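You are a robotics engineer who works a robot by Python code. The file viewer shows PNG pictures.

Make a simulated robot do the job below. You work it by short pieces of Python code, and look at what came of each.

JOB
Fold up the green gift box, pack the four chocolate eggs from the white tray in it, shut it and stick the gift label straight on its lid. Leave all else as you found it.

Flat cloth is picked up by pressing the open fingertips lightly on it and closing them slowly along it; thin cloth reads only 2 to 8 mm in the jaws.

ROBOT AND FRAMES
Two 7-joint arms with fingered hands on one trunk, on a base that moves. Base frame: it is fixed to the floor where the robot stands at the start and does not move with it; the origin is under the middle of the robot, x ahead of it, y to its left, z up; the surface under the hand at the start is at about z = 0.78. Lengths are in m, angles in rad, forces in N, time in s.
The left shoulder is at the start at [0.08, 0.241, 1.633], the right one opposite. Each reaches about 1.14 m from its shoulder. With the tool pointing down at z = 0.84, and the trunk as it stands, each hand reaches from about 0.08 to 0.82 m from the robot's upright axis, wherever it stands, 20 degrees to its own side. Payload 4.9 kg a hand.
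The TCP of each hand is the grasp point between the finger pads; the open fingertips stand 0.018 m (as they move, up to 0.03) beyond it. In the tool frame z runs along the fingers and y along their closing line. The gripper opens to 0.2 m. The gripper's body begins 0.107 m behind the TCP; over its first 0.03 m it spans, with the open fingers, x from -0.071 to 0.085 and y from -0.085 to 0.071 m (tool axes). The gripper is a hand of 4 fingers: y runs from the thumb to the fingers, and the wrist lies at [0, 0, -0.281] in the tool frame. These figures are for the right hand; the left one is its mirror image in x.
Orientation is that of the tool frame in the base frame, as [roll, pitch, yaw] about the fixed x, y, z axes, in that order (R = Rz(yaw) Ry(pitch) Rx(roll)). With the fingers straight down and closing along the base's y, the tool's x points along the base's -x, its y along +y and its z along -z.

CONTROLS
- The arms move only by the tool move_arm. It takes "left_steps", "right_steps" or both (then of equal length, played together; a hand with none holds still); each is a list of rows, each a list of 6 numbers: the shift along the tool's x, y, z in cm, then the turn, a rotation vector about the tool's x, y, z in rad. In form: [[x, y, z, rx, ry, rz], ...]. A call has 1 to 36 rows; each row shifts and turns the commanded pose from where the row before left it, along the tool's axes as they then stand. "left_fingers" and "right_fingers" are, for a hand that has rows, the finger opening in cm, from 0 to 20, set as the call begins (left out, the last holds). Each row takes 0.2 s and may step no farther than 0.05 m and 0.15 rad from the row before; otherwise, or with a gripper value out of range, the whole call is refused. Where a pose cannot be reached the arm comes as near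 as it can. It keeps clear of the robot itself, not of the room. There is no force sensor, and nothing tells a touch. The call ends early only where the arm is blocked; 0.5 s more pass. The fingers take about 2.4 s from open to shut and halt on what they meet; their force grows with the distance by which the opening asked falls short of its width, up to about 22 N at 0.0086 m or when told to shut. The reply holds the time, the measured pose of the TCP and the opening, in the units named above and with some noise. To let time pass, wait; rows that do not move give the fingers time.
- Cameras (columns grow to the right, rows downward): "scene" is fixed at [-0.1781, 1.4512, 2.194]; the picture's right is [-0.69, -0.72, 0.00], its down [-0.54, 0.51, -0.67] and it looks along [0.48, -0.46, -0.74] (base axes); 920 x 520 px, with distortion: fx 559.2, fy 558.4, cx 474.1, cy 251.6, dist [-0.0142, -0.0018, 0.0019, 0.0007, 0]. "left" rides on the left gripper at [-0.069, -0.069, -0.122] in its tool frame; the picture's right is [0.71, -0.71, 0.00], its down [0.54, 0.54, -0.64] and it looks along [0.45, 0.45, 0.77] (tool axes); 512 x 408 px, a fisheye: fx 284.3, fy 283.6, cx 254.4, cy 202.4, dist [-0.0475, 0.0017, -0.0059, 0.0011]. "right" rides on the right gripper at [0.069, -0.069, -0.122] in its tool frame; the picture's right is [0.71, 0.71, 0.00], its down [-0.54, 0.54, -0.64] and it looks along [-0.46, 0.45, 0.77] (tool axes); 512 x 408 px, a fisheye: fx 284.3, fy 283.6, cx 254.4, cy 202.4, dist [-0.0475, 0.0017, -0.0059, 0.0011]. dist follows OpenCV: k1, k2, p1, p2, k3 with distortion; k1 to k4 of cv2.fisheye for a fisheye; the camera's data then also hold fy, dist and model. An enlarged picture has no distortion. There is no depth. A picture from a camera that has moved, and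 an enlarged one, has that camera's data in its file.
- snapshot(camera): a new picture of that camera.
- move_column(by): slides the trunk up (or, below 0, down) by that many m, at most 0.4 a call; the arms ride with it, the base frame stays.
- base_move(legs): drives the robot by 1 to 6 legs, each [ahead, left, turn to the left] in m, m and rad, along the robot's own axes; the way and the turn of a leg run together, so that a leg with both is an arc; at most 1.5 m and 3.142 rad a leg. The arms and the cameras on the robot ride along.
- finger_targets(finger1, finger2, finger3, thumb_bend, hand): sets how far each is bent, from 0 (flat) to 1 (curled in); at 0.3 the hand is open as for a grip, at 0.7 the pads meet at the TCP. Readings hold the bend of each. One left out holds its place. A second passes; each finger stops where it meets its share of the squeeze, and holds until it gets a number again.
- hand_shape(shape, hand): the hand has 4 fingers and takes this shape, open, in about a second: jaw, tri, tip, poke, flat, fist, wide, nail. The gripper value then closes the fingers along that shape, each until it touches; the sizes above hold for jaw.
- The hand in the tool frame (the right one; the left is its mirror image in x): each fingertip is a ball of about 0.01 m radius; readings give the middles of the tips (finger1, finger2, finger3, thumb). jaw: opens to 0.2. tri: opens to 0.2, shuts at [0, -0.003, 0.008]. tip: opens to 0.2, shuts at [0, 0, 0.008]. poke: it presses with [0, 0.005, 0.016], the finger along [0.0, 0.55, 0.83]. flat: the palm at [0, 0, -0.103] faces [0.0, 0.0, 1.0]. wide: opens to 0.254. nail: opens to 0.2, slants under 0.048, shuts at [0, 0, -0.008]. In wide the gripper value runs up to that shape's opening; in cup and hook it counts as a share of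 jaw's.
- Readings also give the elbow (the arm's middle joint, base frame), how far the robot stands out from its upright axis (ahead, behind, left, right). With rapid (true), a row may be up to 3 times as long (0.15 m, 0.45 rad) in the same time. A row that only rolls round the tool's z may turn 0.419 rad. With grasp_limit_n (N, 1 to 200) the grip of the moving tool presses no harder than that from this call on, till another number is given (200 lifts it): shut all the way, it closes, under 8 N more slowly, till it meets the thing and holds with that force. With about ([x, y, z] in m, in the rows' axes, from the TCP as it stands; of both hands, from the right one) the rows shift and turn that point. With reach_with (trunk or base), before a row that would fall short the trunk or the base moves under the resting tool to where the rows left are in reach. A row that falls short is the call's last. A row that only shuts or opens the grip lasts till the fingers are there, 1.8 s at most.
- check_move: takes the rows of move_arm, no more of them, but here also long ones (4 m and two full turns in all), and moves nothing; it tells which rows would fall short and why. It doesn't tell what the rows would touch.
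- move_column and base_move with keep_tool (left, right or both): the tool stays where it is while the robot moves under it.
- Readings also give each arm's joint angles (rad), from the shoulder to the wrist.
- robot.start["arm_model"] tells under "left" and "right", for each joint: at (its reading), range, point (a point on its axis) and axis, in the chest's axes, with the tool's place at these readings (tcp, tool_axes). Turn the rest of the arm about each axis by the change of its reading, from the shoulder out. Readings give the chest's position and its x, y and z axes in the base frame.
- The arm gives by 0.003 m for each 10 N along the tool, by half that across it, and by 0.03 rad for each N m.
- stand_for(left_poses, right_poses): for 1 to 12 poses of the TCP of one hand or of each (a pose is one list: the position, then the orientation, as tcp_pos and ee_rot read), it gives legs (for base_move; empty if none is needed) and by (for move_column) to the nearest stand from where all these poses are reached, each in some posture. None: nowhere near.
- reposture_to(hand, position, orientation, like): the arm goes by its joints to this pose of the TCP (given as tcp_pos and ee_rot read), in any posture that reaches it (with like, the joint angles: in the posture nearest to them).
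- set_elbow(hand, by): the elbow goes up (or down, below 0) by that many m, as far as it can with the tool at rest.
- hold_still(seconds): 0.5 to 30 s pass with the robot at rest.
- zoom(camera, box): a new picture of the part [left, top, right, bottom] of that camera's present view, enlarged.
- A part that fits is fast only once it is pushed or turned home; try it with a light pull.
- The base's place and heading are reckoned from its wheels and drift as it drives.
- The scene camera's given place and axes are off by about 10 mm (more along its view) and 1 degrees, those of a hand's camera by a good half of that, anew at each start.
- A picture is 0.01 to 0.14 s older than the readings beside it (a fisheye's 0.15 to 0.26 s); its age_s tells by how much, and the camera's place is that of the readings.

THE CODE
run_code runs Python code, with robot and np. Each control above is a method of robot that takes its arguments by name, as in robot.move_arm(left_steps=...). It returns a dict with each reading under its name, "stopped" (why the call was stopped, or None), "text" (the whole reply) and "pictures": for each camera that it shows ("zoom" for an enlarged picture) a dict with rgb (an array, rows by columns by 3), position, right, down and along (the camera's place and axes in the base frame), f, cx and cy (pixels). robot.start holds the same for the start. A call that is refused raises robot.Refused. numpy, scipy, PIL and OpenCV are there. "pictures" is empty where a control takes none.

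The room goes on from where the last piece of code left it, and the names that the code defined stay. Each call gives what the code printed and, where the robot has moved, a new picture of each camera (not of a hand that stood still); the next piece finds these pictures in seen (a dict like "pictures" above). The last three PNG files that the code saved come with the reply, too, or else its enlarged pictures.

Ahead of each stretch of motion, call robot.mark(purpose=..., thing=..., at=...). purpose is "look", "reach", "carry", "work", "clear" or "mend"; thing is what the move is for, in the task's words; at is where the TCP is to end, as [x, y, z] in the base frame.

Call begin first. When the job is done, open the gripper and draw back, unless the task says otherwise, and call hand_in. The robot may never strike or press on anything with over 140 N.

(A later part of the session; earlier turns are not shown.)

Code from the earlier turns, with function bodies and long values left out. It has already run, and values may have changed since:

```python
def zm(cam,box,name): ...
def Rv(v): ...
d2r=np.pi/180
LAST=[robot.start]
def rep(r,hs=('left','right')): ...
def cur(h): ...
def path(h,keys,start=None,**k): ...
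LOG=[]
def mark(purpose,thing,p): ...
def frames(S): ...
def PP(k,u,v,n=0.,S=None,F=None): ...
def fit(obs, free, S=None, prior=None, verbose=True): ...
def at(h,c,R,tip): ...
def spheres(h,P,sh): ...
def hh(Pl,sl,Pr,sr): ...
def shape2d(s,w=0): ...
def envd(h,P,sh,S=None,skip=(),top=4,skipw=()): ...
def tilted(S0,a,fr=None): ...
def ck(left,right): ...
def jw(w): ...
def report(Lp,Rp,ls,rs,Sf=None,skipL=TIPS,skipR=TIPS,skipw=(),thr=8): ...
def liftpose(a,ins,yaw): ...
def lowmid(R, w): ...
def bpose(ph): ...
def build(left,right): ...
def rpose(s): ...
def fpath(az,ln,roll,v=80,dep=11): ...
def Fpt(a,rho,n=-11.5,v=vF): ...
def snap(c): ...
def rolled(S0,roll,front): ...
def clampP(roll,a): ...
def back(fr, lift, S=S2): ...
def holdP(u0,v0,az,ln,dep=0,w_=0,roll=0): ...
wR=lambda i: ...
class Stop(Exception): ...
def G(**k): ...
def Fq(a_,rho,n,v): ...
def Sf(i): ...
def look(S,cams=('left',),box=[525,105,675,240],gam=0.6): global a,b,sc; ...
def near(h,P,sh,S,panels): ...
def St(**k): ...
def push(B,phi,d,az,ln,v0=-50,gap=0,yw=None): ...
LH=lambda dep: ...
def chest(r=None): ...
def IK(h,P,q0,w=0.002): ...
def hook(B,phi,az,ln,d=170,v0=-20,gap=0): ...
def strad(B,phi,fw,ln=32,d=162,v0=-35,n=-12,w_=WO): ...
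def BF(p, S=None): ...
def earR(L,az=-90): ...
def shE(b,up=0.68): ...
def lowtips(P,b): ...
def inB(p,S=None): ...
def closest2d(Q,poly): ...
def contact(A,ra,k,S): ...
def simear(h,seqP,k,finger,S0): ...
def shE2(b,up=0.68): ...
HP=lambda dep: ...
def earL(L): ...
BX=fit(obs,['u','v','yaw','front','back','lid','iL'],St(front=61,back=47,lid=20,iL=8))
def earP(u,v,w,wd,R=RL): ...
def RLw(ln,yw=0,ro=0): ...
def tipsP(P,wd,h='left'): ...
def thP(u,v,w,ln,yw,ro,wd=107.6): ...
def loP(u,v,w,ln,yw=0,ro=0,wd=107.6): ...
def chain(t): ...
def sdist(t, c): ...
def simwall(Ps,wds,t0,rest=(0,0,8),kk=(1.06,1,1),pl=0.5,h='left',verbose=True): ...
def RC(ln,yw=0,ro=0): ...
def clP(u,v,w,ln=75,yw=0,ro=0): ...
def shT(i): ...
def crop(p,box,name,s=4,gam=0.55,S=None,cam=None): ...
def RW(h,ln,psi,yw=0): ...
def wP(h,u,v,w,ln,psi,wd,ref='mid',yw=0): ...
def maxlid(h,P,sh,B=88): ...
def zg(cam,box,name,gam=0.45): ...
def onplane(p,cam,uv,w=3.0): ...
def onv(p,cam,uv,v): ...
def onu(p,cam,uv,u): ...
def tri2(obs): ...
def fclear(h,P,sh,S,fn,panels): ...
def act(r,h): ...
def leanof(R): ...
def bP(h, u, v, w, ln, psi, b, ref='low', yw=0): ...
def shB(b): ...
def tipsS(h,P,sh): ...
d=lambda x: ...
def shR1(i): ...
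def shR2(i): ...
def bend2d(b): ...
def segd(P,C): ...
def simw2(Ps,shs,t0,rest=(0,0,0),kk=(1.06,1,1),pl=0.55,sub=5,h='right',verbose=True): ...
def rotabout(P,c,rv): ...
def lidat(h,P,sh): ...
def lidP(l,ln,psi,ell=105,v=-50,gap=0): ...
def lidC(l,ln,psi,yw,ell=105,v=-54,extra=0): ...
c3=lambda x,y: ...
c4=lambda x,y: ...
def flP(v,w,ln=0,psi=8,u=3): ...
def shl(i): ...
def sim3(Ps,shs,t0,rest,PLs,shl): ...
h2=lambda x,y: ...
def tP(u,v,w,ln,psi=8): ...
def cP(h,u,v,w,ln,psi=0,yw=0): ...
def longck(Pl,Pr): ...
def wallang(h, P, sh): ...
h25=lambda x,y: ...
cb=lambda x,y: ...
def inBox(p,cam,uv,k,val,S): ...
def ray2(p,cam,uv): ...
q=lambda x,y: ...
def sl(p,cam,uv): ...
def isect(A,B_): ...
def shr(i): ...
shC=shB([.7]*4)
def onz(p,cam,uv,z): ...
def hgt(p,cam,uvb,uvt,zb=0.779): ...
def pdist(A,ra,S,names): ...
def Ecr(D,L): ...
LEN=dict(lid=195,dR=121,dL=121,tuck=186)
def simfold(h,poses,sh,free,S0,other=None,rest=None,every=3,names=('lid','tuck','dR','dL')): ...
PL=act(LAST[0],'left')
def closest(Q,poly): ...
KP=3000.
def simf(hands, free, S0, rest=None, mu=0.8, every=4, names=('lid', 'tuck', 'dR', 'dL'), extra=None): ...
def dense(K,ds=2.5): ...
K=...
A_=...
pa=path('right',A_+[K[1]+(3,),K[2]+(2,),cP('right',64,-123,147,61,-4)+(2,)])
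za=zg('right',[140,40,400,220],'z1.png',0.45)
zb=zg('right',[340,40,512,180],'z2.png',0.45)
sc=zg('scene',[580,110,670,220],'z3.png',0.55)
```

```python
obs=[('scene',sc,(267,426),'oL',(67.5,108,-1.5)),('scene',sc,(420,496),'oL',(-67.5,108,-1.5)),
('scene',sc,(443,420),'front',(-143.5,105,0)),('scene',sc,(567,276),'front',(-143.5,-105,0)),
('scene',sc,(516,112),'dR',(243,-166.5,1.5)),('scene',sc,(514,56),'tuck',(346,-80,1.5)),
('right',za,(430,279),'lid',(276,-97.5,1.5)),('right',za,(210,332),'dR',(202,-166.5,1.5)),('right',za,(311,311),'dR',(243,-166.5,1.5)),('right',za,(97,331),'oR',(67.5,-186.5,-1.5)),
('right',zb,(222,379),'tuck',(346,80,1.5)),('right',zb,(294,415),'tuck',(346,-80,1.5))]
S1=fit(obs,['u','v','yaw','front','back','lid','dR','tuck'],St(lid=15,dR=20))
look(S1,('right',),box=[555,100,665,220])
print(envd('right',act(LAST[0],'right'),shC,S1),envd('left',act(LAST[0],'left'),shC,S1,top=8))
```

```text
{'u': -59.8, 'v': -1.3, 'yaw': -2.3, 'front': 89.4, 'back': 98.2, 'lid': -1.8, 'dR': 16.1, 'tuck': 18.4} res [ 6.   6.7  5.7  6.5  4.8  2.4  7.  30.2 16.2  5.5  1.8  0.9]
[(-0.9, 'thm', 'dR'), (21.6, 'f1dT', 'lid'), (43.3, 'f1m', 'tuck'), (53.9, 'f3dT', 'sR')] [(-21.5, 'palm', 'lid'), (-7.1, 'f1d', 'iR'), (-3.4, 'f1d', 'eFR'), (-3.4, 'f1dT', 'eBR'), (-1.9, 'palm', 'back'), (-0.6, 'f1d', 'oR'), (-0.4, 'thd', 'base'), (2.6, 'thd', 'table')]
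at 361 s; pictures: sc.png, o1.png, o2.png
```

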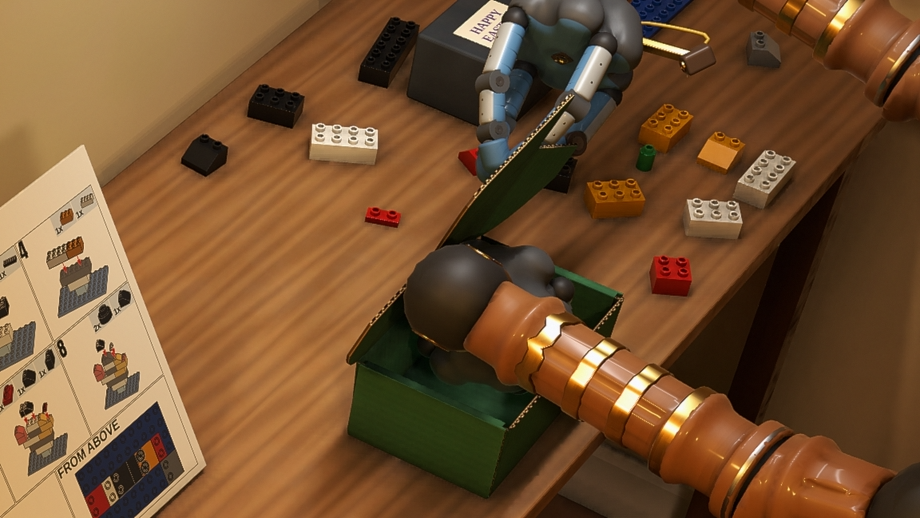

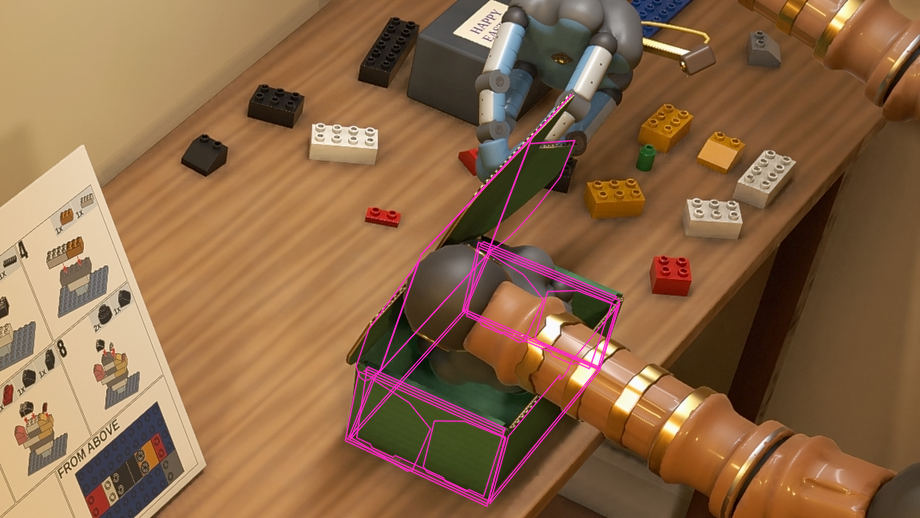

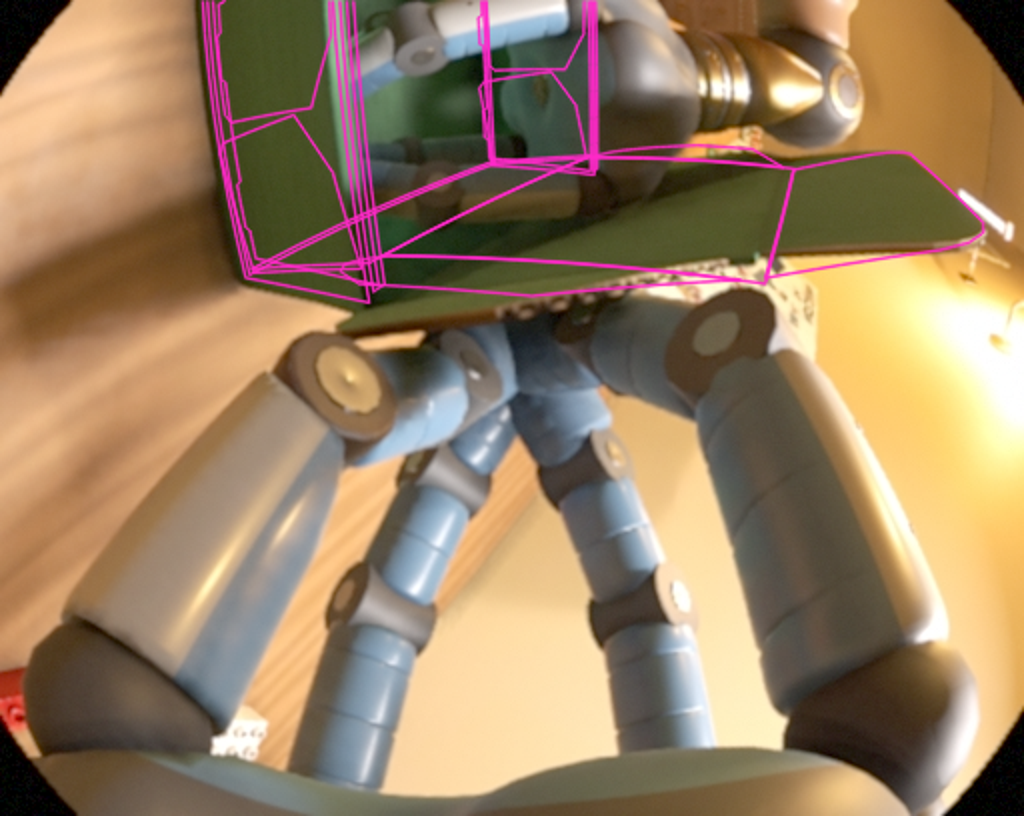

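```python
obs=[('scene',sc,(267,426),'oL',(67.5,108,-1.5)),('scene',sc,(420,496),'oL',(-67.5,108,-1.5)),
('scene',sc,(443,420),'front',(-143.5,105,0)),('scene',sc,(567,276),'front',(-143.5,-105,0)),
('scene',sc,(516,112),'dR',(243,-166.5,1.5)),('scene',sc,(514,56),'tuck',(346,-80,1.5)),
('right',za,(430,279),'lid',(276,-97.5,1.5)),('right',za,(210,332),'dR',(243,-166.5,1.5)),('right',za,(83,343),'dR',(202,-166.5,1.5)),('right',za,(97,331),'oR',(67.5,-186.5,-1.5)),
('right',zb,(222,379),'tuck',(346,80,1.5)),('right',zb,(294,415),'tuck',(346,-80,1.5))]
S1=fit(obs,['u','v','yaw','back','lid','dR','roll','pitch','w'],St(lid=15,dR=20))
look(S1,('right',),box=[555,100,665,220])
print(envd('right',act(LAST[0],'right'),shC,S1),envd('left',act(LAST[0],'left'),shC,S1,top=8))
```

```text
{'u': -20.4, 'v': 18.9, 'yaw': -5.5, 'back': 114.3, 'lid': -11.1, 'dR': -5.0, 'roll': 1.8, 'pitch': 1.6, 'w': 7.1} res [20.2  7.7  3.9 17.8 31.6 39.1  3.3 17.4 19.3 30.  24.2 16.5]
[(-12.0, 'f1d', 'dR'), (36.0, 'f1dT', 'lid'), (53.9, 'f1m', 'tuck'), (59.9, 'f3dT', 'sR')] [(-27.4, 'palm', 'front'), (-12.0, 'f1m', 'eFR'), (-12.0, 'f1m', 'iR'), (-11.4, 'f1m', 'oR'), (-8.0, 'f2m', 'eBR'), (-7.4, 'f1p', 'sR'), (-5.9, 'palm', 'lid'), (-5.6, 'thm', 'base')]
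at 361 s; pictures: sc.png, o1.png, o2.png
```

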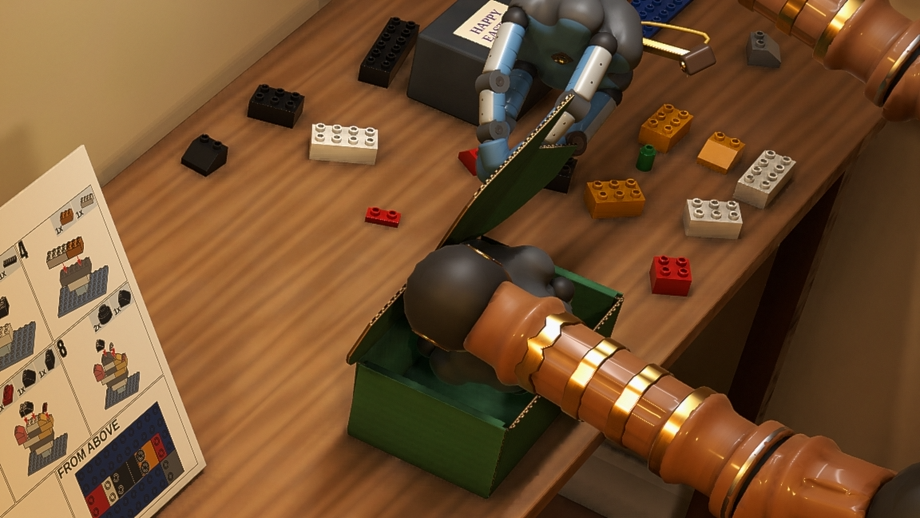

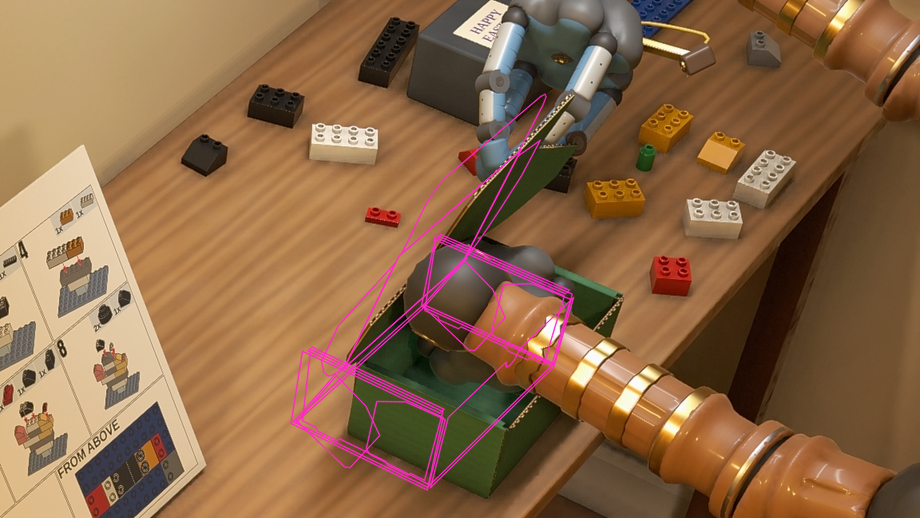

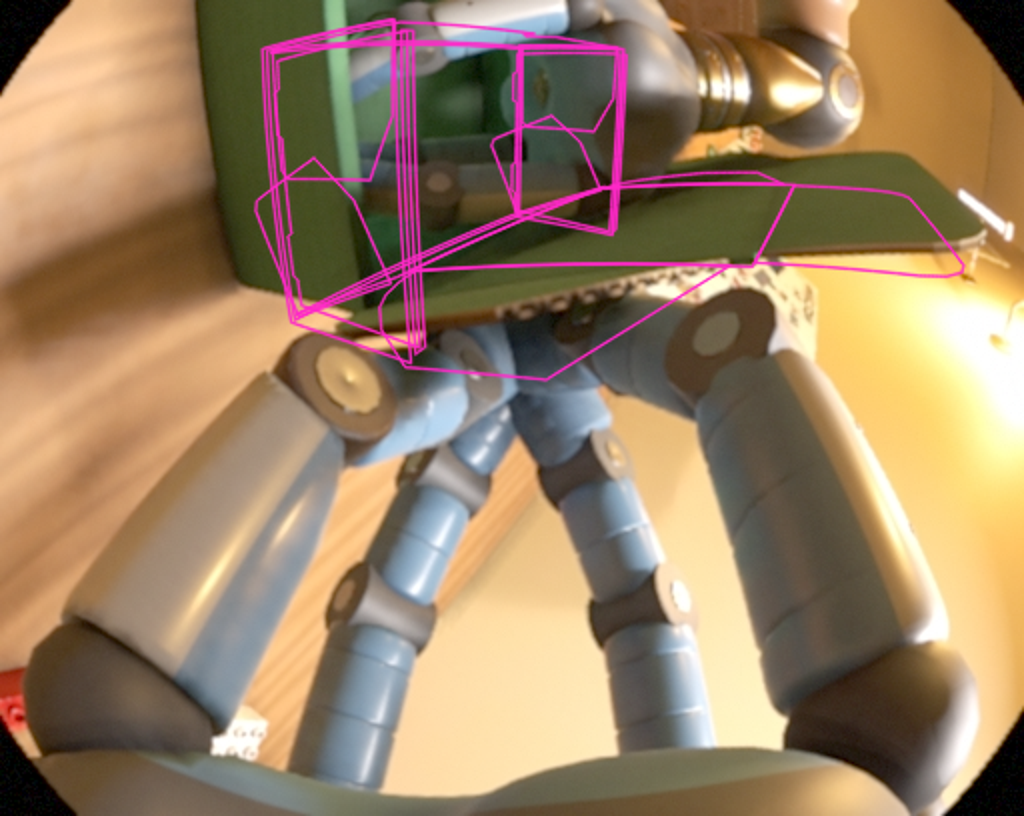

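```python
s3=zm('scene',[580,110,670,220],'z3.png')
obs=[(c,(s3 if c=='scene' else p),uv,k,q) for c,p,uv,k,q in obs]
S1=fit(obs,['u','v','yaw','back','lid','dR','roll','pitch','w'],St(lid=15,dR=20))
S2=fit(obs,['u','v','yaw','back','lid','dR','roll','pitch','w','tuck'],St(lid=15,dR=20))
look(S1,('right',),box=[555,100,665,220])
print(envd('right',act(LAST[0],'right'),shC,S1),envd('left',act(LAST[0],'left'),shC,S1,top=8))
```

```text
{'u': -59.7, 'v': -6.1, 'yaw': -3.0, 'back': 84.4, 'lid': 25.1, 'dR': 14.9, 'roll': -0.1, 'pitch': 0.9, 'w': 3.5} res [0.5 0.8 0.7 0.3 2.8 1.  1.  2.3 0.7 2.5 1.2 0.5]
{'u': -59.7, 'v': -6.0, 'yaw': -3.0, 'back': 84.7, 'lid': 24.5, 'dR': 15.0, 'roll': -0.1, 'pitch': 1.0, 'w': 3.4, 'tuck': 0.8} res [0.6 0.8 0.8 0.4 2.9 0.9 1.  2.2 0.7 2.4 1.2 0.5]
[(-8.9, 'thm', 'dR'), (15.5, 'f1dT', 'lid'), (39.2, 'f1m', 'tuck'), (49.3, 'f3dT', 'sR')] [(-9.0, 'palm', 'lid'), (-4.0, 'thd', 'base'), (-2.3, 'f1d', 'iR'), (1.3, 'f1d', 'eFR'), (1.9, 'f1dT', 'eBR'), (2.6, 'thd', 'table'), (4.2, 'f1d', 'oR'), (6.7, 'wrist', 'dL')]
at 361 s; pictures: sc.png, o1.png, o2.png
```

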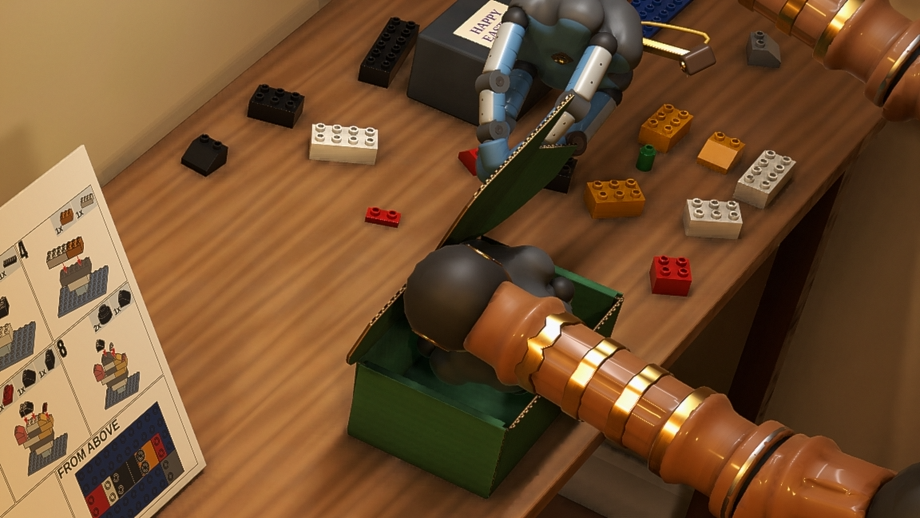

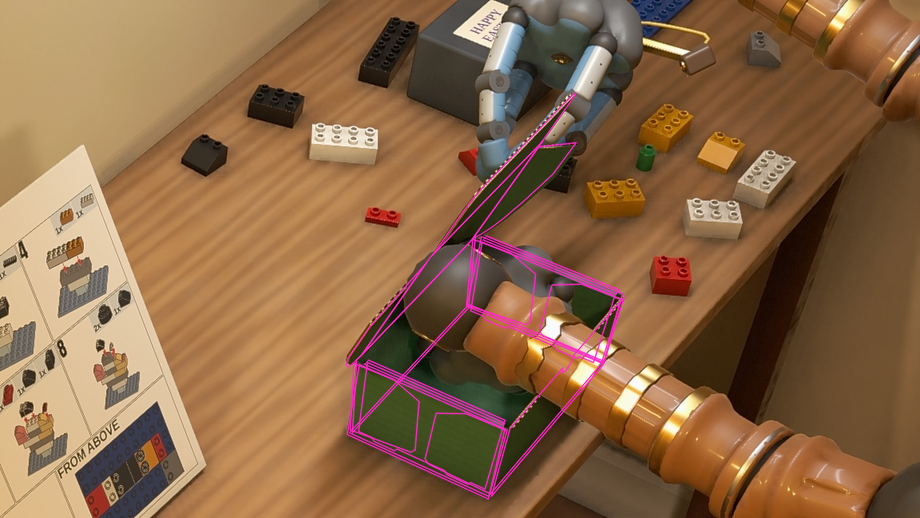

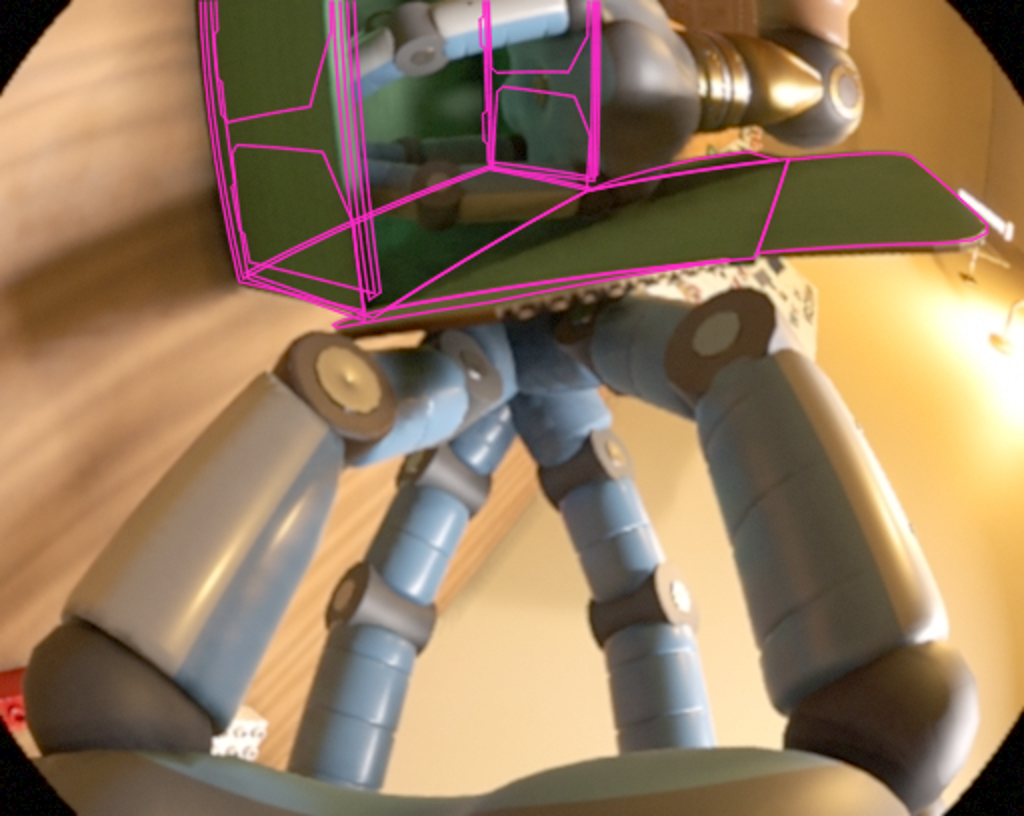

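```python
z=zg('right',[160,135,210,185],'z1.png',0.35)
z=zg('right',[160,120,300,200],'z2.png',0.4)
z=zg('scene',[605,125,645,155],'z3.png',0.45)
for k,q in [('dR',(147.5,-97.5,1.5)),('dR',(148.5,-108,1.5)),('dR',(152,-120,1.5)),('oR',(67.5,-186.5,0)),('sR',(63.5,-190,-1.5))]: print(k,inB(PP(k,*q,S=S1),S1).round(1))
print([ (l['t'], l.get('right_tcp_pos')) for l in LOG[-3:]])
```

```text
dR [ 73.  -96.9  84. ]
dR [  70.1 -107.1   84.1]
dR [  66.1 -118.7   86.4]
oR [  68.8 -107.8   82.6]
sR [  64.8 -104.3   84. ]
[(356.3, [0.6693, -0.1251, 0.8776]), (357.4, [0.6732, -0.1298, 0.9107]), (360.9, [0.7367, -0.142, 0.929])]
at 361 s; pictures: z1.png, z2.png, z3.png
```

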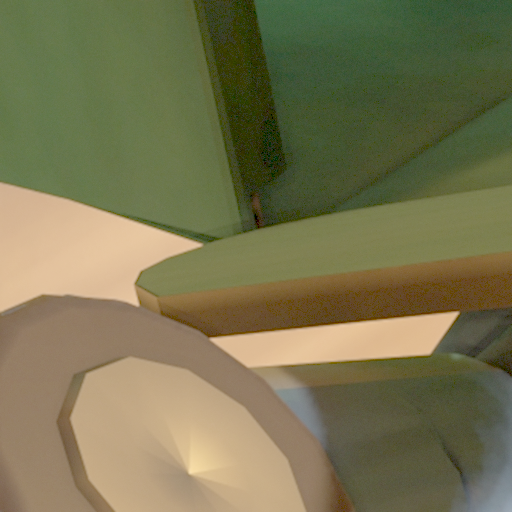

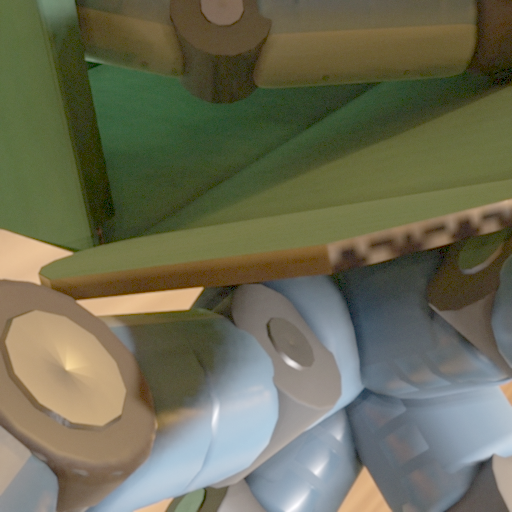

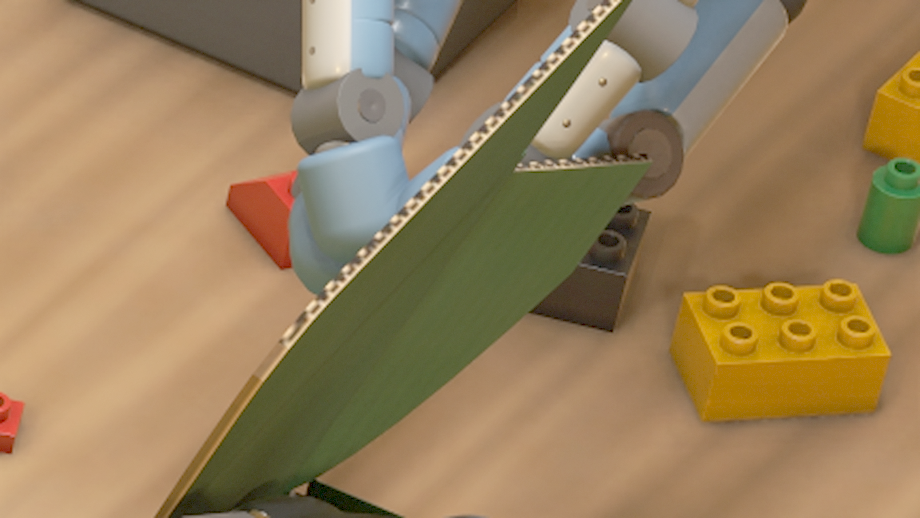

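```python
BX.update(u=-60.0,v=-6.5,yaw=-2.8,back=85.0)
def flapP(h,pan,S,x,s,eps,chi,k=0,n=0.,rho=0.):
    R,t=frames(S)[pan]
    if pan=='tuck': X=R[:,0]; Sx=-R[:,1]*(1 if h=='right' else -1); c=R@np.array([276+x,-s*(1 if h=='right' else -1),n])+t
    else:
        sg=-1 if pan=='dR' else 1; X=sg*R[:,1]; Sx=R[:,0]; c=R@np.array([144.5+s,sg*(97.5+x),n])+t
    N=R[:,2]; e,ch=eps*d2r,chi*d2r
    a_=np.cos(e)*(X*np.cos(ch)+N*np.sin(ch))+np.sin(e)*Sx; f=N-(N@a_)*a_; f/=np.linalg.norm(f); z=-a_
    f=Rv(z*(k*90+rho)*d2r)@f; g=np.cross(z,f)
    if h=='right': x_=(f+g)/np.sqrt(2)
    else: x_=(-f+g)/np.sqrt(2)
    Rt=np.stack([x_,np.cross(z,x_),z],1)
    return at(h,c,Rt,np.array([0,0,8.]))
# sanity: k=0 puts the camera on the front side
P=flapP('right','dR',St(lid=-15),20,80,30,0); A,ra,na=spheres('right',P,jw(16)); print(inB(A[na.index('cam')]).round(0),tipsS('right',P,jw(16)).tolist())
LEN.update(lid=120,dR=330,dL=330,tuck=500)
PL=act(LAST[0],'left'); q0=LAST[0]['right_joint angles']
for eps in (20,35,50):
  for k in (0,1,2,3):
    q=q0; out=[]
    for th,chi in ((0,0),(0,30),(35,30),(70,30),(100,30)):
        S=St(lid=-15,dR=th); P=flapP('right','dR',S,22,72,eps,chi,k); q,e1,e2,el=IK('right',P,q)
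        out.append((th,envd('right',P,jw(16),S,skipw=('dR',),top=1)[0],hh(PL,shC,P,jw(16))[0],float(e1),float(q[5]),float(q[6])))
    print(eps,k,out)
```

```text
[  32. -234.  251.] [[92.0, -111.0, 169.0], [116.0, -111.0, 160.0], [109.0, -124.0, 140.0], [85.0, -124.0, 148.0]]
20 0 [(0, (10.4, 'f1dT', 'lid'), 68.5, 0.0, -1.78, -0.46), (0, (4.6, 'f1dT', 'lid'), 62.2, 0.0, -1.56, -0.4), (35, (4.1, 'f1dT', 'lid'), 46.9, 0.0, -1.15, -0.12), (70, (2.7, 'f1dT', 'lid'), 12.6, 0.0, -0.49, -0.13), (100, (-4.2, 'f1m', 'lid'), -19.0, 0.0, -1.01, 1.51)]
20 1 [(0, (10.4, 'thdT', 'lid'), 68.5, 0.0, -1.79, 1.11), (0, (4.6, 'thdT', 'lid'), 62.2, 0.0, -1.55, 1.17), (35, (4.1, 'thdT', 'lid'), 46.9, 0.0, -1.14, 1.47), (70, (2.7, 'thdT', 'lid'), 12.6, 0.0, -0.5, 1.47), (100, (-4.2, 'thm', 'lid'), -19.0, 6.1, -0.97, 2.99)]
20 2 [(0, (10.4, 'f3dT', 'lid'), 68.5, 54.5, -1.18, -2.99), (0, (4.6, 'f3dT', 'lid'), 62.2, 7.5, -0.23, -2.99), (35, (4.1, 'f3dT', 'lid'), 46.9, 0.0, -0.83, -2.07), (70, (2.7, 'f3dT', 'lid'), 12.6, 0.0, -1.44, -1.57), (100, (-4.2, 'f3m', 'lid'), -19.0, 0.0, -1.76, -1.44)]
20 3 [(0, (10.4, 'f2dT', 'lid'), 68.5, 0.0, -1.77, -2.03), (0, (4.6, 'f2dT', 'lid'), 62.2, 0.0, -1.56, -1.97), (35, (4.1, 'f2dT', 'lid'), 46.9, 0.0, -1.15, -1.7), (70, (2.7, 'f2dT', 'lid'), 12.6, 0.0, -0.49, -1.71), (100, (-4.2, 'f2m', 'lid'), -19.0, 0.0, -1.0, -0.06)]
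35 0 [(0, (8.0, 'f2dT', 'lid'), 71.5, 0.0, -1.84, -0.35), (0, (3.7, 'f1dT', 'lid'), 67.6, 0.0, -1.68, -0.34), (35, (3.3, 'f1dT', 'lid'), 55.3, 0.0, -1.44, 0.09), (70, (1.3, 'f1dT', 'lid'), 22.6, 0.0, -1.44, 0.83), (100, (-9.8, 'f1m', 'lid'), -5.3, 0.0, -1.48, 1.21)]
35 1 [(0, (8.0, 'f1dT', 'lid'), 71.5, 0.0, -1.86, 1.21), (0, (3.7, 'thdT', 'lid'), 67.6, 0.0, -1.68, 1.23), (35, (3.3, 'thdT', 'lid'), 55.3, 0.0, -1.44, 1.7), (70, (1.3, 'thdT', 'lid'), 22.6, 0.0, -1.48, 2.48), (100, (-9.8, 'thm', 'lid'), -5.3, 0.0, -1.49, 2.79)]
35 2 [(0, (8.0, 'thdT', 'lid'), 71.5, 38.5, -1.17, -2.99), (0, (3.7, 'f3dT', 'lid'), 67.6, 0.0, -0.69, -2.99), (35, (3.3, 'f3dT', 'lid'), 55.3, 0.0, -1.18, -2.19), (70, (1.3, 'f3dT', 'lid'), 22.6, 0.0, -1.66, -1.84), (100, (-9.8, 'f3m', 'lid'), -5.3, 0.0, -1.79, -1.75)]
35 3 [(0, (8.0, 'f3dT', 'lid'), 71.5, 0.0, -1.82, -1.91), (0, (3.7, 'f2dT', 'lid'), 67.6, 0.0, -1.68, -1.91), (35, (3.3, 'f2dT', 'lid'), 55.3, 0.0, -1.45, -1.5), (70, (1.3, 'f2dT', 'lid'), 22.6, 0.0, -1.39, -0.81), (100, (-9.8, 'f2m', 'lid'), -5.3, 0.0, -1.46, -0.37)]
50 0 [(0, (6.1, 'f1dT', 'lid'), 73.7, 0.0, -1.92, -0.25), (0, (3.6, 'f1dT', 'lid'), 69.2, 0.0, -1.82, -0.27), (35, (3.2, 'f1dT', 'lid'), 61.1, 0.0, -1.74, 0.24), (70, (0.5, 'f1d', 'lid'), 35.4, 0.0, -1.86, 0.96), (100, (-13.4, 'f1p', 'lid'), 10.0, 0.2, -2.0, 1.27)]
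50 1 [(0, (6.1, 'f1dT', 'lid'), 73.7, 0.0, -1.96, 1.29), (0, (3.6, 'thdT', 'lid'), 69.2, 0.0, -1.83, 1.28), (35, (3.2, 'thdT', 'lid'), 61.1, 0.0, -1.74, 1.82), (70, (0.5, 'thd', 'lid'), 35.4, 0.0, -1.85, 2.51), (100, (-13.4, 'thp', 'lid'), 10.0, 0.2, -2.0, 2.84)]
50 2 [(0, (6.1, 'thdT', 'lid'), 73.7, 23.5, -1.22, -2.99), (0, (3.6, 'f3dT', 'lid'), 69.2, 0.0, -1.07, -2.95), (35, (3.2, 'f3dT', 'lid'), 61.1, 0.0, -1.4, -2.17), (70, (0.5, 'f3d', 'lid'), 35.4, 0.0, -1.85, -1.61), (100, (-13.4, 'f3p', 'lid'), 10.0, 0.0, -2.0, -0.77)]
50 3 [(0, (6.1, 'f3dT', 'lid'), 73.7, 0.0, -1.86, -1.79), (0, (3.6, 'f2dT', 'lid'), 69.2, 0.0, -1.79, -1.81), (35, (3.2, 'f2dT', 'lid'), 61.1, 0.0, -1.74, -1.33), (70, (0.5, 'f2d', 'lid'), 35.4, 0.0, -1.86, -0.6), (100, (-13.4, 'f2p', 'lid'), 10.0, 0.2, -2.0, -0.3)]
at 361 s; pictures: none, as the robot has not moved
```

```python
def flapkeys(h,pan,S0,sched,x=26,s=72,eps=30): return [flapP(h,pan,{**S0,pan:th},x,s,eps,chi) for th,chi in sched]
SCH=[(0,0),(0,28),(20,28),(40,28),(60,28),(75,18),(90,6),(102,-4)]
K=flapkeys('right','dR',St(lid=-12),SCH)
S=simf([('right',dense(K,3),jw(18)),('left',[PL],shC)],['lid','dR'],St(lid=-12),mu=0.6,every=7)
q=q0
for (th,chi),P in zip(SCH,K):
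    q,e1,e2,el=IK('right',P,q); print(th,chi,q,e1,el,hh(PL,shC,P,jw(18)),envd('right',P,jw(18),St(lid=-12,dR=th),skipw=('dR',),top=2))
```

```text
6 [  94. -123.  148.] [-12.   0.] {}
13 [  94. -123.  148.] [-12.   0.] {}
20 [  92. -123.  149.] [-11.   4.] {'dR:Rf1dT': 2.0, 'dR:Rf3d': 1.0, 'dR:Rf3dT': 1.6}
27 [  88. -122.  150.] [-11.  12.] {'dR:Rf1dT': 6.1, 'dR:Rf3d': 4.6, 'dR:Rf3dT': 3.4}
34 [  84. -121.  151.] [-10.  21.] {'dR:Rf1dT': 9.4, 'dR:Rf3d': 7.9, 'dR:Rf3dT': 5.1}
41 [  80. -118.  152.] [-9. 30.] {'dR:Rf1dT': 12.4, 'dR:Rf3d': 11.7, 'dR:Rf3dT': 5.6}
48 [  77. -115.  153.] [-9. 40.] {'dR:Rf1dT': 12.1, 'dR:Rf3d': 12.7, 'dR:Rf3dT': 6.0}
55 [  74. -112.  154.] [-8. 50.] {'dR:Rf1dT': 12.1, 'dR:Rf3d': 14.0, 'dR:Rf3dT': 6.4}
62 [  71. -107.  155.] [-7. 61.] {'dR:Rf1dT': 4.5, 'dR:Rf3d': 12.3, 'dR:Rf3dT': 10.5}
69 [  70. -100.  156.] [-7. 76.] {'lid:Rf1d': 2.9, 'lid:Rf1dT': 9.1, 'dR:Rf2dT': 1.0, 'dR:Rf3d': 10.4, 'dR:Rf3dT': 18.4}
76 [ 70. -92. 155.] [-8. 94.] {'lid:Rf1d': 7.2, 'lid:Rf1dT': 10.3, 'dR:Rf2dT': 12.6, 'dR:Rf3d': 5.8, 'dR:Rf3dT': 25.4}
0 0 [ 0.76  0.25 -0.65  1.5   1.24 -1.82 -0.42] 0.0 [-354. -341.  270.] (71.7, 'f2p', 'thdT') [(12.2, 'f1dT', 'lid'), (37.5, 'f1d', 'tuck')]
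0 28 [ 0.81 -0.05 -0.58  1.88  0.9  -1.64 -0.42] 0.0 [-450. -257.  246.] (67.4, 'f2p', 'thdT') [(7.2, 'f1dT', 'lid'), (35.3, 'f2m', 'tuck')]
20 28 [ 0.81 -0.26 -0.59  2.1   0.59 -1.47 -0.24] 0.0 [-515. -189.  253.] (60.5, 'f2p', 'thd') [(6.9, 'f1dT', 'lid'), (36.1, 'f2m', 'tuck')]
40 28 [ 0.83 -0.44 -0.71  2.22  0.19 -1.25 -0.  ] 0.0 [-568. -125.  277.] (51.6, 'f2p', 'thd') [(6.7, 'f1dT', 'lid'), (35.4, 'f1m', 'tuck')]
60 28 [ 0.95 -0.64 -0.92  2.21 -0.32 -1.04  0.28] 0.0 [-595.  -43.  320.] (36.7, 'palm', 'thp') [(6.3, 'f1dT', 'lid'), (31.3, 'f1m', 'tuck')]
75 18 [ 1.03 -0.74 -0.98  2.19 -0.47 -0.96  0.41] 0.0 [-595.   -3.  347.] (20.2, 'palm', 'thp') [(6.8, 'f1dT', 'lid'), (27.8, 'f1m', 'tuck')]
90 6 [ 1.09 -0.82 -1.01  2.17 -0.55 -0.89  0.52] 0.0 [-592.   30.  373.] (6.9, 'palm', 'thp') [(6.2, 'f1dT', 'lid'), (24.0, 'f1m', 'tuck')]
102 -4 [ 1.14 -0.88 -1.02  2.15 -0.61 -0.83  0.61] 0.0 [-586.   54.  394.] (-1.3, 'palm', 'thp') [(4.7, 'f1dT', 'lid'), (20.5, 'f1m', 'tuck')]
at 361 s; pictures: none, as the robot has not moved
```

```python
def locs(h,pan,P,sh,S):
    A,ra,na=spheres(h,P,sh); R,t=frames(S)[pan]; Q=(A-t)@R
    if pan=='tuck': L=np.c_[Q[:,0]-276,Q[:,2],Q[:,1]]
    else: L=np.c_[np.abs(Q[:,1])-97.5,Q[:,2],Q[:,0]-144.5]
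    D=pdist(A,ra,S,[pan])[0]; return L,D,na
def keyP(h,pan,S,w,x,s,eps,chi,rho=0,n=12.,tip='f1dT'):
    P=flapP(h,pan,S,x,s,eps,chi,0,n,rho); c=P[0]+P[1]@[0,0,8.]; A,ra,na=spheres(h,P,jw(w)); return (P[0]+c-A[na.index(tip)],P[1])
for w in (35,50):
  for eps in (25,40,55):
    for rho in (-20,0,20):
        for chi in np.arange(-20,60,1.):
            S=St(lid=-12); P=keyP('right','dR',S,w,13,92,eps,chi,rho); L,D,na=locs('right','dR',P,jw(w),S)
            m=np.array([n[:2] in('f2','f3') for n in na]); j=np.where(m,D,99).argmin()
            if D[j]<0: break
        th=na.index('thdT')
        print(w,eps,rho,'chi',chi,na[j],L[j].round(0),'thumb',L[th].round(0),[ (t_,envd('right',keyP('right','dR',St(lid=-12,dR=t_),w,13,92,eps,chi,rho),jw(w),St(lid=-12,dR=t_),skipw=('dR',),top=1)[0]) for t_ in (0,40,60)])
```

```text
35 25 -20 chi 59.0 f2dT [ 25. -11. 121.] thumb [45.  4. 72.] [(0, (6.2, 'f1dT', 'lid')), (40, (5.7, 'f1dT', 'lid')), (60, (5.3, 'f1dT', 'lid'))]
35 25 0 chi 53.0 f3d [ 69. -13.  80.] thumb [37. 12. 61.] [(0, (6.2, 'f1dT', 'lid')), (40, (5.7, 'f1dT', 'lid')), (60, (5.3, 'f1dT', 'lid'))]
35 25 20 chi -20.0 f3dT [ 29. -10.  44.] thumb [33. 25. 61.] [(0, (6.2, 'f1dT', 'lid')), (40, (5.7, 'f1dT', 'lid')), (60, (5.3, 'f1dT', 'lid'))]
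35 40 -20 chi 59.0 f2d [ 13. -13. 129.] thumb [49.  2. 80.] [(0, (2.5, 'f2m', 'tuck')), (40, (1.0, 'f2p', 'tuck')), (60, (-0.6, 'f2p', 'tuck'))]
35 40 0 chi 59.0 f3d [ 68. -16.  98.] thumb [46. 12. 72.] [(0, (6.2, 'f1dT', 'lid')), (40, (5.7, 'f1dT', 'lid')), (60, (5.2, 'f1d', 'lid'))]
35 40 20 chi -20.0 f3dT [ 42. -10.  51.] thumb [40. 25. 67.] [(0, (6.2, 'f1dT', 'lid')), (40, (5.7, 'f1dT', 'lid')), (60, (5.3, 'f1dT', 'lid'))]
35 55 -20 chi 59.0 f2d [  3. -19. 123.] thumb [50.  0. 86.] [(0, (-8.4, 'f2p', 'tuck')), (40, (-9.1, 'f2p', 'tuck')), (60, (-9.2, 'f2p', 'tuck'))]
35 55 0 chi 59.0 f2d [ 18. -23. 120.] thumb [50. 12. 79.] [(0, (6.2, 'f1dT', 'lid')), (40, (5.7, 'f1dT', 'lid')), (60, (4.7, 'f1d', 'lid'))]
35 55 20 chi -20.0 f3dT [ 52. -11.  61.] thumb [45. 25. 74.] [(0, (4.8, 'f1d', 'lid')), (40, (4.4, 'f1d', 'lid')), (60, (2.9, 'f1m', 'lid'))]
50 25 -20 chi 59.0 f2dT [ 28. -17. 129.] thumb [54.  1. 66.] [(0, (6.2, 'f1dT', 'lid')), (40, (5.7, 'f1dT', 'lid')), (60, (5.3, 'f1dT', 'lid'))]
50 25 0 chi 59.0 f3dT [ 75. -19.  81.] thumb [46. 12. 55.] [(0, (6.2, 'f1dT', 'lid')), (40, (5.7, 'f1dT', 'lid')), (60, (5.3, 'f1dT', 'lid'))]
50 25 20 chi 38.0 f3d [ 69. -11.  44.] thumb [29. 26. 47.] [(0, (6.2, 'f1dT', 'lid')), (40, (5.7, 'f1dT', 'lid')), (60, (5.3, 'f1dT', 'lid'))]
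50 40 -20 chi 59.0 f2dT [ 15. -23. 127.] thumb [58. -1. 77.] [(0, (4.9, 'f2m', 'tuck')), (40, (3.4, 'f2p', 'tuck')), (60, (1.8, 'f2p', 'tuck'))]
50 40 0 chi 59.0 f3d [ 81. -24.  99.] thumb [55. 12. 66.] [(0, (6.2, 'f1dT', 'lid')), (40, (5.7, 'f1dT', 'lid')), (60, (5.3, 'f1dT', 'lid'))]
50 40 20 chi 59.0 f3dT [ 77. -10.  75.] thumb [47. 25. 58.] [(0, (6.2, 'f1dT', 'lid')), (40, (5.7, 'f1dT', 'lid')), (60, (4.4, 'f1d', 'lid'))]
50 55 -20 chi 59.0 f2d [  2. -27. 129.] thumb [60. -3. 84.] [(0, (-5.1, 'f2p', 'tuck')), (40, (-2.2, 'f2p', 'tuck')), (60, (-1.2, 'f2p', 'tuck'))]
50 55 0 chi 59.0 f2d [ 20. -32. 125.] thumb [60. 12. 75.] [(0, (6.2, 'f1dT', 'lid')), (40, (5.7, 'f1dT', 'lid')), (60, (4.9, 'f1d', 'lid'))]
50 55 20 chi 59.0 f3dT [ 78. -14.  84.] thumb [54. 27. 68.] [(0, (6.2, 'f1dT', 'lid')), (40, (5.7, 'f1dT', 'lid')), (60, (2.3, 'f1m', 'lid'))]
at 361 s; pictures: none, as the robot has not moved
```

```python
LEN.update(lid=195,dR=500,dL=500,tuck=760)
def wallpen(S,pan='dR'):
    sg=-1 if pan=='dR' else 1; F=frames(S); e=0
    for uu,vv in ((148.5,108),(150,114),(152,120),(155.5,125.5),(159,131),(167,139),(175,147)):
        p=inB(PP(pan,uu,sg*vv,1.5,F=F),S)
        dep=min(81.5-p[2],68.5-p[0],110-abs(p[1]),abs(p[1])-99.5)
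        if dep>0: e+=KP*dep**2
    return e
def edgept(S,pan='dR',s=70): return inB(PP(pan,144.5+s,(-1 if pan=='dR' else 1)*166.5,-1.5,S=S))
for l,t in ((25,15),(5,15),(0,30),(-5,50),(-5,75),(-5,100)): print(l,t,edgept(St(lid=l,dR=t)).round(0))
def hp(h,e,back,eps,chi,lid=-5):
    # hand whose tip-cluster centre is given; orientation relative to the unfolded flap
    pan='dR' if h=='right' else 'dL'; R=flapP(h,pan,St(lid=lid,**{pan:0}),0,70,eps,chi)[1]; return at(h,BF(e),R,np.array([0,0,8.]))
P0=cur('right'); print(inB(P0[0]+P0[1]@[0,0,8]).round(0))
cands={
'A':[hp('right',(88,-150,146),0,28,10),hp('right',(104,-150,148),0,30,35),hp('right',(96,-138,150),0,30,42),hp('right',(78,-124,152),0,30,50),hp('right',(64,-110,152),0,30,52),hp('right',(58,-98,152),0,30,52)],
'B':[hp('right',(88,-150,146),0,28,10),hp('right',(108,-156,148),0,30,45),hp('right',(98,-146,150),0,30,55),hp('right',(80,-130,152),0,30,62),hp('right',(66,-116,152),0,30,62),hp('right',(60,-102,152),0,30,62)]}
for nm,K in cands.items():
  for mu in (0.3,0.8):
    print(nm,mu); S=simf([('right',dense(K,2.5),shC)],['lid','dR'],St(lid=12,dR=10),rest=dict(lid=-25,dR=0),mu=mu,every=8,extra=wallpen)
```

```text
25 15 [  34. -165.  139.]
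5 15 [  57. -165.  149.]
0 30 [  46. -158.  152.]
-5 50 [  34. -143.  157.]
-5 75 [  20. -117.  160.]
-5 100 [ 18. -87. 160.]
[  68. -121.  147.]
A 0.3
7 [  95. -150.  147.] [ 9. 12.] {'dR:Rf1m': 2.0, 'dR:Rthm': 5.4}
15 [ 101. -150.  148.] [10.  9.] {'dR:Rf1m': 3.8, 'dR:Rthm': 3.6}
23 [  98. -141.  149.] [13. 18.] {'dR:Rf1m': 0.9, 'dR:Rthm': 10.6}
31 [  85. -130.  151.] [22. 29.] {'dR:Rf1m': 1.3, 'dR:Rthp': 18.0}
39 [  72. -118.  152.] [50. 10.] {'dR:Rthp': 6.5}
47 [  61. -104.  152.] [57.  7.] {'dR:Rthp': 6.2}
50 [ 58. -98. 152.] [59.  6.] {'dR:Rthp': 6.1}
A 0.8
7 [  95. -150.  147.] [ 9. 12.] {'dR:Rf1m': 3.6, 'dR:Rthm': 5.7}
15 [ 101. -150.  148.] [10.  9.] {'dR:Rf1m': 6.2, 'dR:Rthm': 3.6}
23 [  98. -141.  149.] [13. 18.] {'dR:Rf1m': 5.8, 'dR:Rthm': 12.4}
31 [  85. -130.  151.] [21. 31.] {'dR:Rf1m': 16.7, 'dR:Rthp': 15.7, 'dR:Rthm': 1.2}
39 [  72. -118.  152.] [33. 35.] {'lid:Rf1p': 14.3, 'dR:Rf1m': 1.0, 'dR:Rthp': 17.9}
47 [  61. -104.  152.] [53. 15.] {'dR:Rthp': 10.8}
50 [ 58. -98. 152.] [58.  7.] {'dR:Rthp': 6.6}
B 0.3
7 [  94. -152.  146.] [10. 11.] {'dR:Rf1m': 2.8, 'dR:Rthm': 4.5}
15 [ 100. -154.  147.] [12.  7.] {'dR:Rf1m': 5.0, 'dR:Rthm': 0.7}
23 [ 106. -155.  148.] [12.  6.] {'dR:Rf1m': 6.5}
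31 [ 101. -148.  149.] [20. 11.] {'dR:Rf1p': 4.4, 'dR:Rthm': 6.1}
39 [  87. -136.  151.] [29. 24.] {'dR:Rf1p': 0.2, 'dR:Rthp': 14.8}
47 [  73. -123.  152.] [50. 10.] {'dR:Rthp': 6.5}
55 [  63. -108.  152.] [57.  8.] {'dR:Rthp': 6.2}
58 [  60. -102.  152.] [59.  7.] {'dR:Rthp': 6.1}
B 0.8
7 [  94. -152.  146.] [10. 11.] {'dR:Rf1m': 4.3, 'dR:Rthm': 5.4}
15 [ 100. -154.  147.] [11.  8.] {'dR:Rf1m': 8.0, 'dR:Rthm': 0.7}
23 [ 106. -155.  148.] [12.  6.] {'dR:Rf1m': 8.0}
31 [ 101. -148.  149.] [19. 11.] {'dR:Rf1p': 10.5, 'dR:Rthm': 7.8}
39 [  87. -136.  151.] [28. 24.] {'dR:Rf1p': 13.9, 'dR:Rthp': 19.2}
47 [  73. -123.  152.] [48. 14.] {'dR:Rthp': 10.4}
55 [  63. -108.  152.] [57.  8.] {'dR:Rthp': 6.8}
58 [  60. -102.  152.] [59.  7.] {'dR:Rthp': 6.6}
at 361 s; pictures: none, as the robot has not moved
```

```python
SCH=[(0,10),(4,30),(20,34),(35,34),(48,30),(65,14),(85,-5),(102,-20)]
K=flapkeys('right','dR',St(lid=-10),SCH,x=40,s=74,eps=22)
S=simf([('right',dense(K,3),jw(16)),('left',[PL],shC)],['lid','dR'],St(lid=-10),rest=dict(lid=-20,dR=0),mu=0.8,every=7,extra=wallpen)
q=q0
for (th,chi),P in zip(SCH,K):
    q,e1,e2,el=IK('right',P,q); print(th,chi,q,e1,el,hh(PL,shC,P,jw(18)),envd('right',P,jw(18),St(lid=-10,dR=th),skipw=('dR',),top=2))
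Pb1=cP('right',100,-160,142,65,-6); Pb2=flapP('right','dR',St(lid=-15),100,74,22,8)
print(inB(Pb2[0]).round(0),envd('right',Pb2,jw(30),St(lid=-15)))
print(ck(None,path('right',[Pb1+(3,),Pb2+(2,)]+[k+(2,) for k in K])))
```

```text
6 [  91. -137.  151.] [-10.   2.] {'dR:Rf2dT': 1.3, 'dR:Rf3dT': 0.2}
13 [  90. -137.  151.] [-10.   4.] {'dR:Rf1dT': 3.6, 'dR:Rf2d': 1.5, 'dR:Rf2dT': 3.2, 'dR:Rf3d': 0.9, 'dR:Rf3dT': 2.8, 'dR:RthdT': 4.0}
20 [  86. -137.  152.] [-10.  10.] {'dR:Rf1dT': 8.8, 'dR:Rf2d': 4.7, 'dR:Rf2dT': 3.0, 'dR:Rf3d': 5.9, 'dR:Rf3dT': 3.9, 'dR:RthdT': 8.0}
27 [  81. -135.  154.] [-9. 17.] {'dR:Rf1dT': 12.7, 'dR:Rf2d': 5.6, 'dR:Rf2dT': 2.2, 'dR:Rf3d': 11.7, 'dR:Rf3dT': 4.8, 'dR:RthdT': 10.1}
34 [  75. -133.  155.] [-9. 26.] {'dR:Rf1dT': 14.4, 'dR:Rf2d': 5.8, 'dR:Rf2dT': 1.8, 'dR:Rf3d': 16.3, 'dR:Rf3dT': 5.5, 'dR:RthdT': 10.6}
41 [  69. -129.  157.] [-8. 35.] {'dR:Rf1dT': 15.1, 'dR:Rf2d': 4.5, 'dR:Rf2dT': 1.0, 'dR:Rf3d': 19.2, 'dR:Rf3dT': 6.5, 'dR:RthdT': 9.6}
48 [  63. -123.  159.] [-8. 48.] {'dR:Rf1dT': 8.2, 'dR:Rf2d': 0.2, 'dR:Rf2dT': 1.5, 'dR:Rf3d': 14.0, 'dR:Rf3dT': 9.4, 'dR:RthdT': 0.4}
55 [  56. -110.  160.] [-7. 66.] {'dR:Rf2dT': 7.4, 'dR:Rf3d': 5.7, 'dR:Rf3dT': 18.2}
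62 [ 54. -94. 161.] [-6. 89.] {'dR:Rf2dT': 20.1, 'dR:Rf3dT': 27.4}
64 [ 55. -89. 161.] [-6. 97.] {'dR:Rf2dT': 24.4, 'dR:Rf3dT': 29.2}
0 10 [ 0.87  0.1  -0.61  1.61  1.23 -1.75 -0.5 ] 0.0 [-406. -307.  254.] (78.8, 'f2p', 'thdT') [(24.4, 'f1dT', 'lid'), (47.2, 'f1d', 'tuck')]
4 30 [ 0.9  -0.18 -0.53  1.94  0.94 -1.55 -0.49] 0.0 [-488. -214.  248.] (73.7, 'f2p', 'thd') [(19.9, 'f1dT', 'lid'), (44.3, 'f1d', 'tuck')]
20 34 [ 0.9  -0.43 -0.55  2.14  0.65 -1.31 -0.41] 0.0 [-555. -130.  272.] (66.3, 'f2p', 'thd') [(18.6, 'f1dT', 'lid'), (42.8, 'f1d', 'tuck')]
35 34 [ 0.95 -0.62 -0.63  2.23  0.38 -1.08 -0.31] 0.0 [-594.  -60.  311.] (58.6, 'f2p', 'thd') [(18.4, 'f1dT', 'lid'), (41.8, 'f1d', 'tuck')]
48 30 [ 1.01 -0.76 -0.71  2.25  0.21 -0.92 -0.25] 0.0 [-607.   -6.  349.] (51.9, 'f2p', 'thm') [(19.1, 'f1dT', 'lid'), (41.6, 'f1d', 'tuck')]
65 14 [ 1.06 -0.83 -0.72  2.25  0.19 -0.9  -0.19] 0.0 [-606.   20.  369.] (43.7, 'f1p', 'thp') [(22.6, 'f1dT', 'lid'), (42.9, 'f1d', 'tuck')]
85 -5 [ 1.11 -0.91 -0.74  2.25  0.18 -0.86 -0.13] 0.0 [-602.   48.  394.] (27.8, 'palm', 'thp') [(24.7, 'f2dT', 'lid'), (42.6, 'f1d', 'tuck')]
102 -20 [ 1.16 -0.98 -0.77  2.23  0.15 -0.81 -0.08] 0.0 [-594.   74.  420.] (11.3, 'palm', 'thp') [(21.3, 'f2dT', 'lid'), (39.2, 'f1d', 'tuck')]
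[  99. -205.  152.] [(16.9, 'f1dT', 'dR'), (59.5, 'palm', 'DISP'), (79.3, 'f3p', 'BRICK'), (82.1, 'f1dT', 'lid')]
every row is in reach
at 361 s; pictures: scene
```

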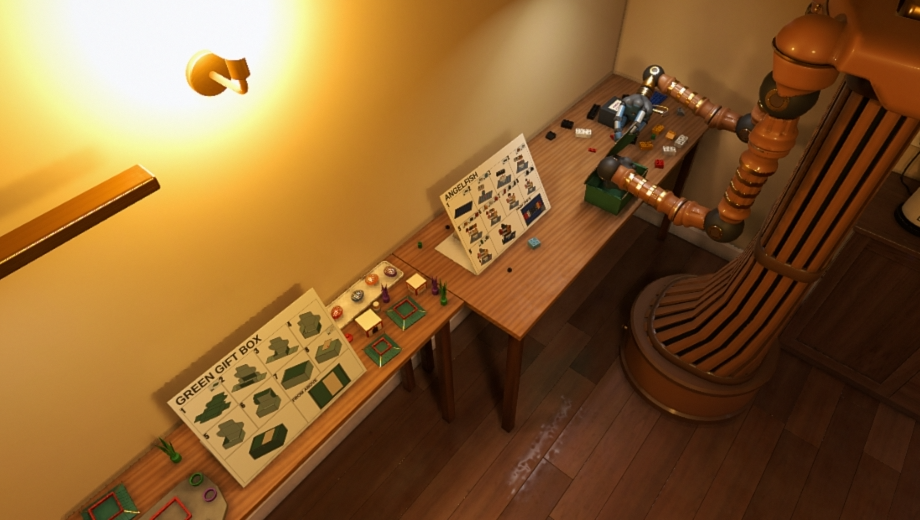

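```python
mark('mend',"lid's right flap: let the lid back, then pinch the flap",Pb2[0])
r=G(right=path('right',[cP('right',84,-142,145,63,-5)+(2,),cP('right',108,-168,141,66,-6)+(2,),Pb2+(2,)]))
look(St(lid=-15),('right',),box=[555,100,665,220])
```

```text
t 362.6 stopped None base [0.1673, -0.1552, 0.238] chest z 1.4728
  right tcpB [  27.5 -216.9  149.6] err [-1.1 -1.  -2.3] [-3. -3.  1.] w 0.0 wide [0.71, 0.7, 0.69, 0.7]
    tipsB [[20.4, -209.3, 157.8], [34.3, -207.7, 154.1], [35.9, -209.8, 140.2], [23.5, -209.9, 144.2]] q [0.92, 0.202, -0.611, 1.506, 1.288, -1.845, -0.475]
at 363 s; pictures: scene, right, sc.png, o1.png, o2.png
```

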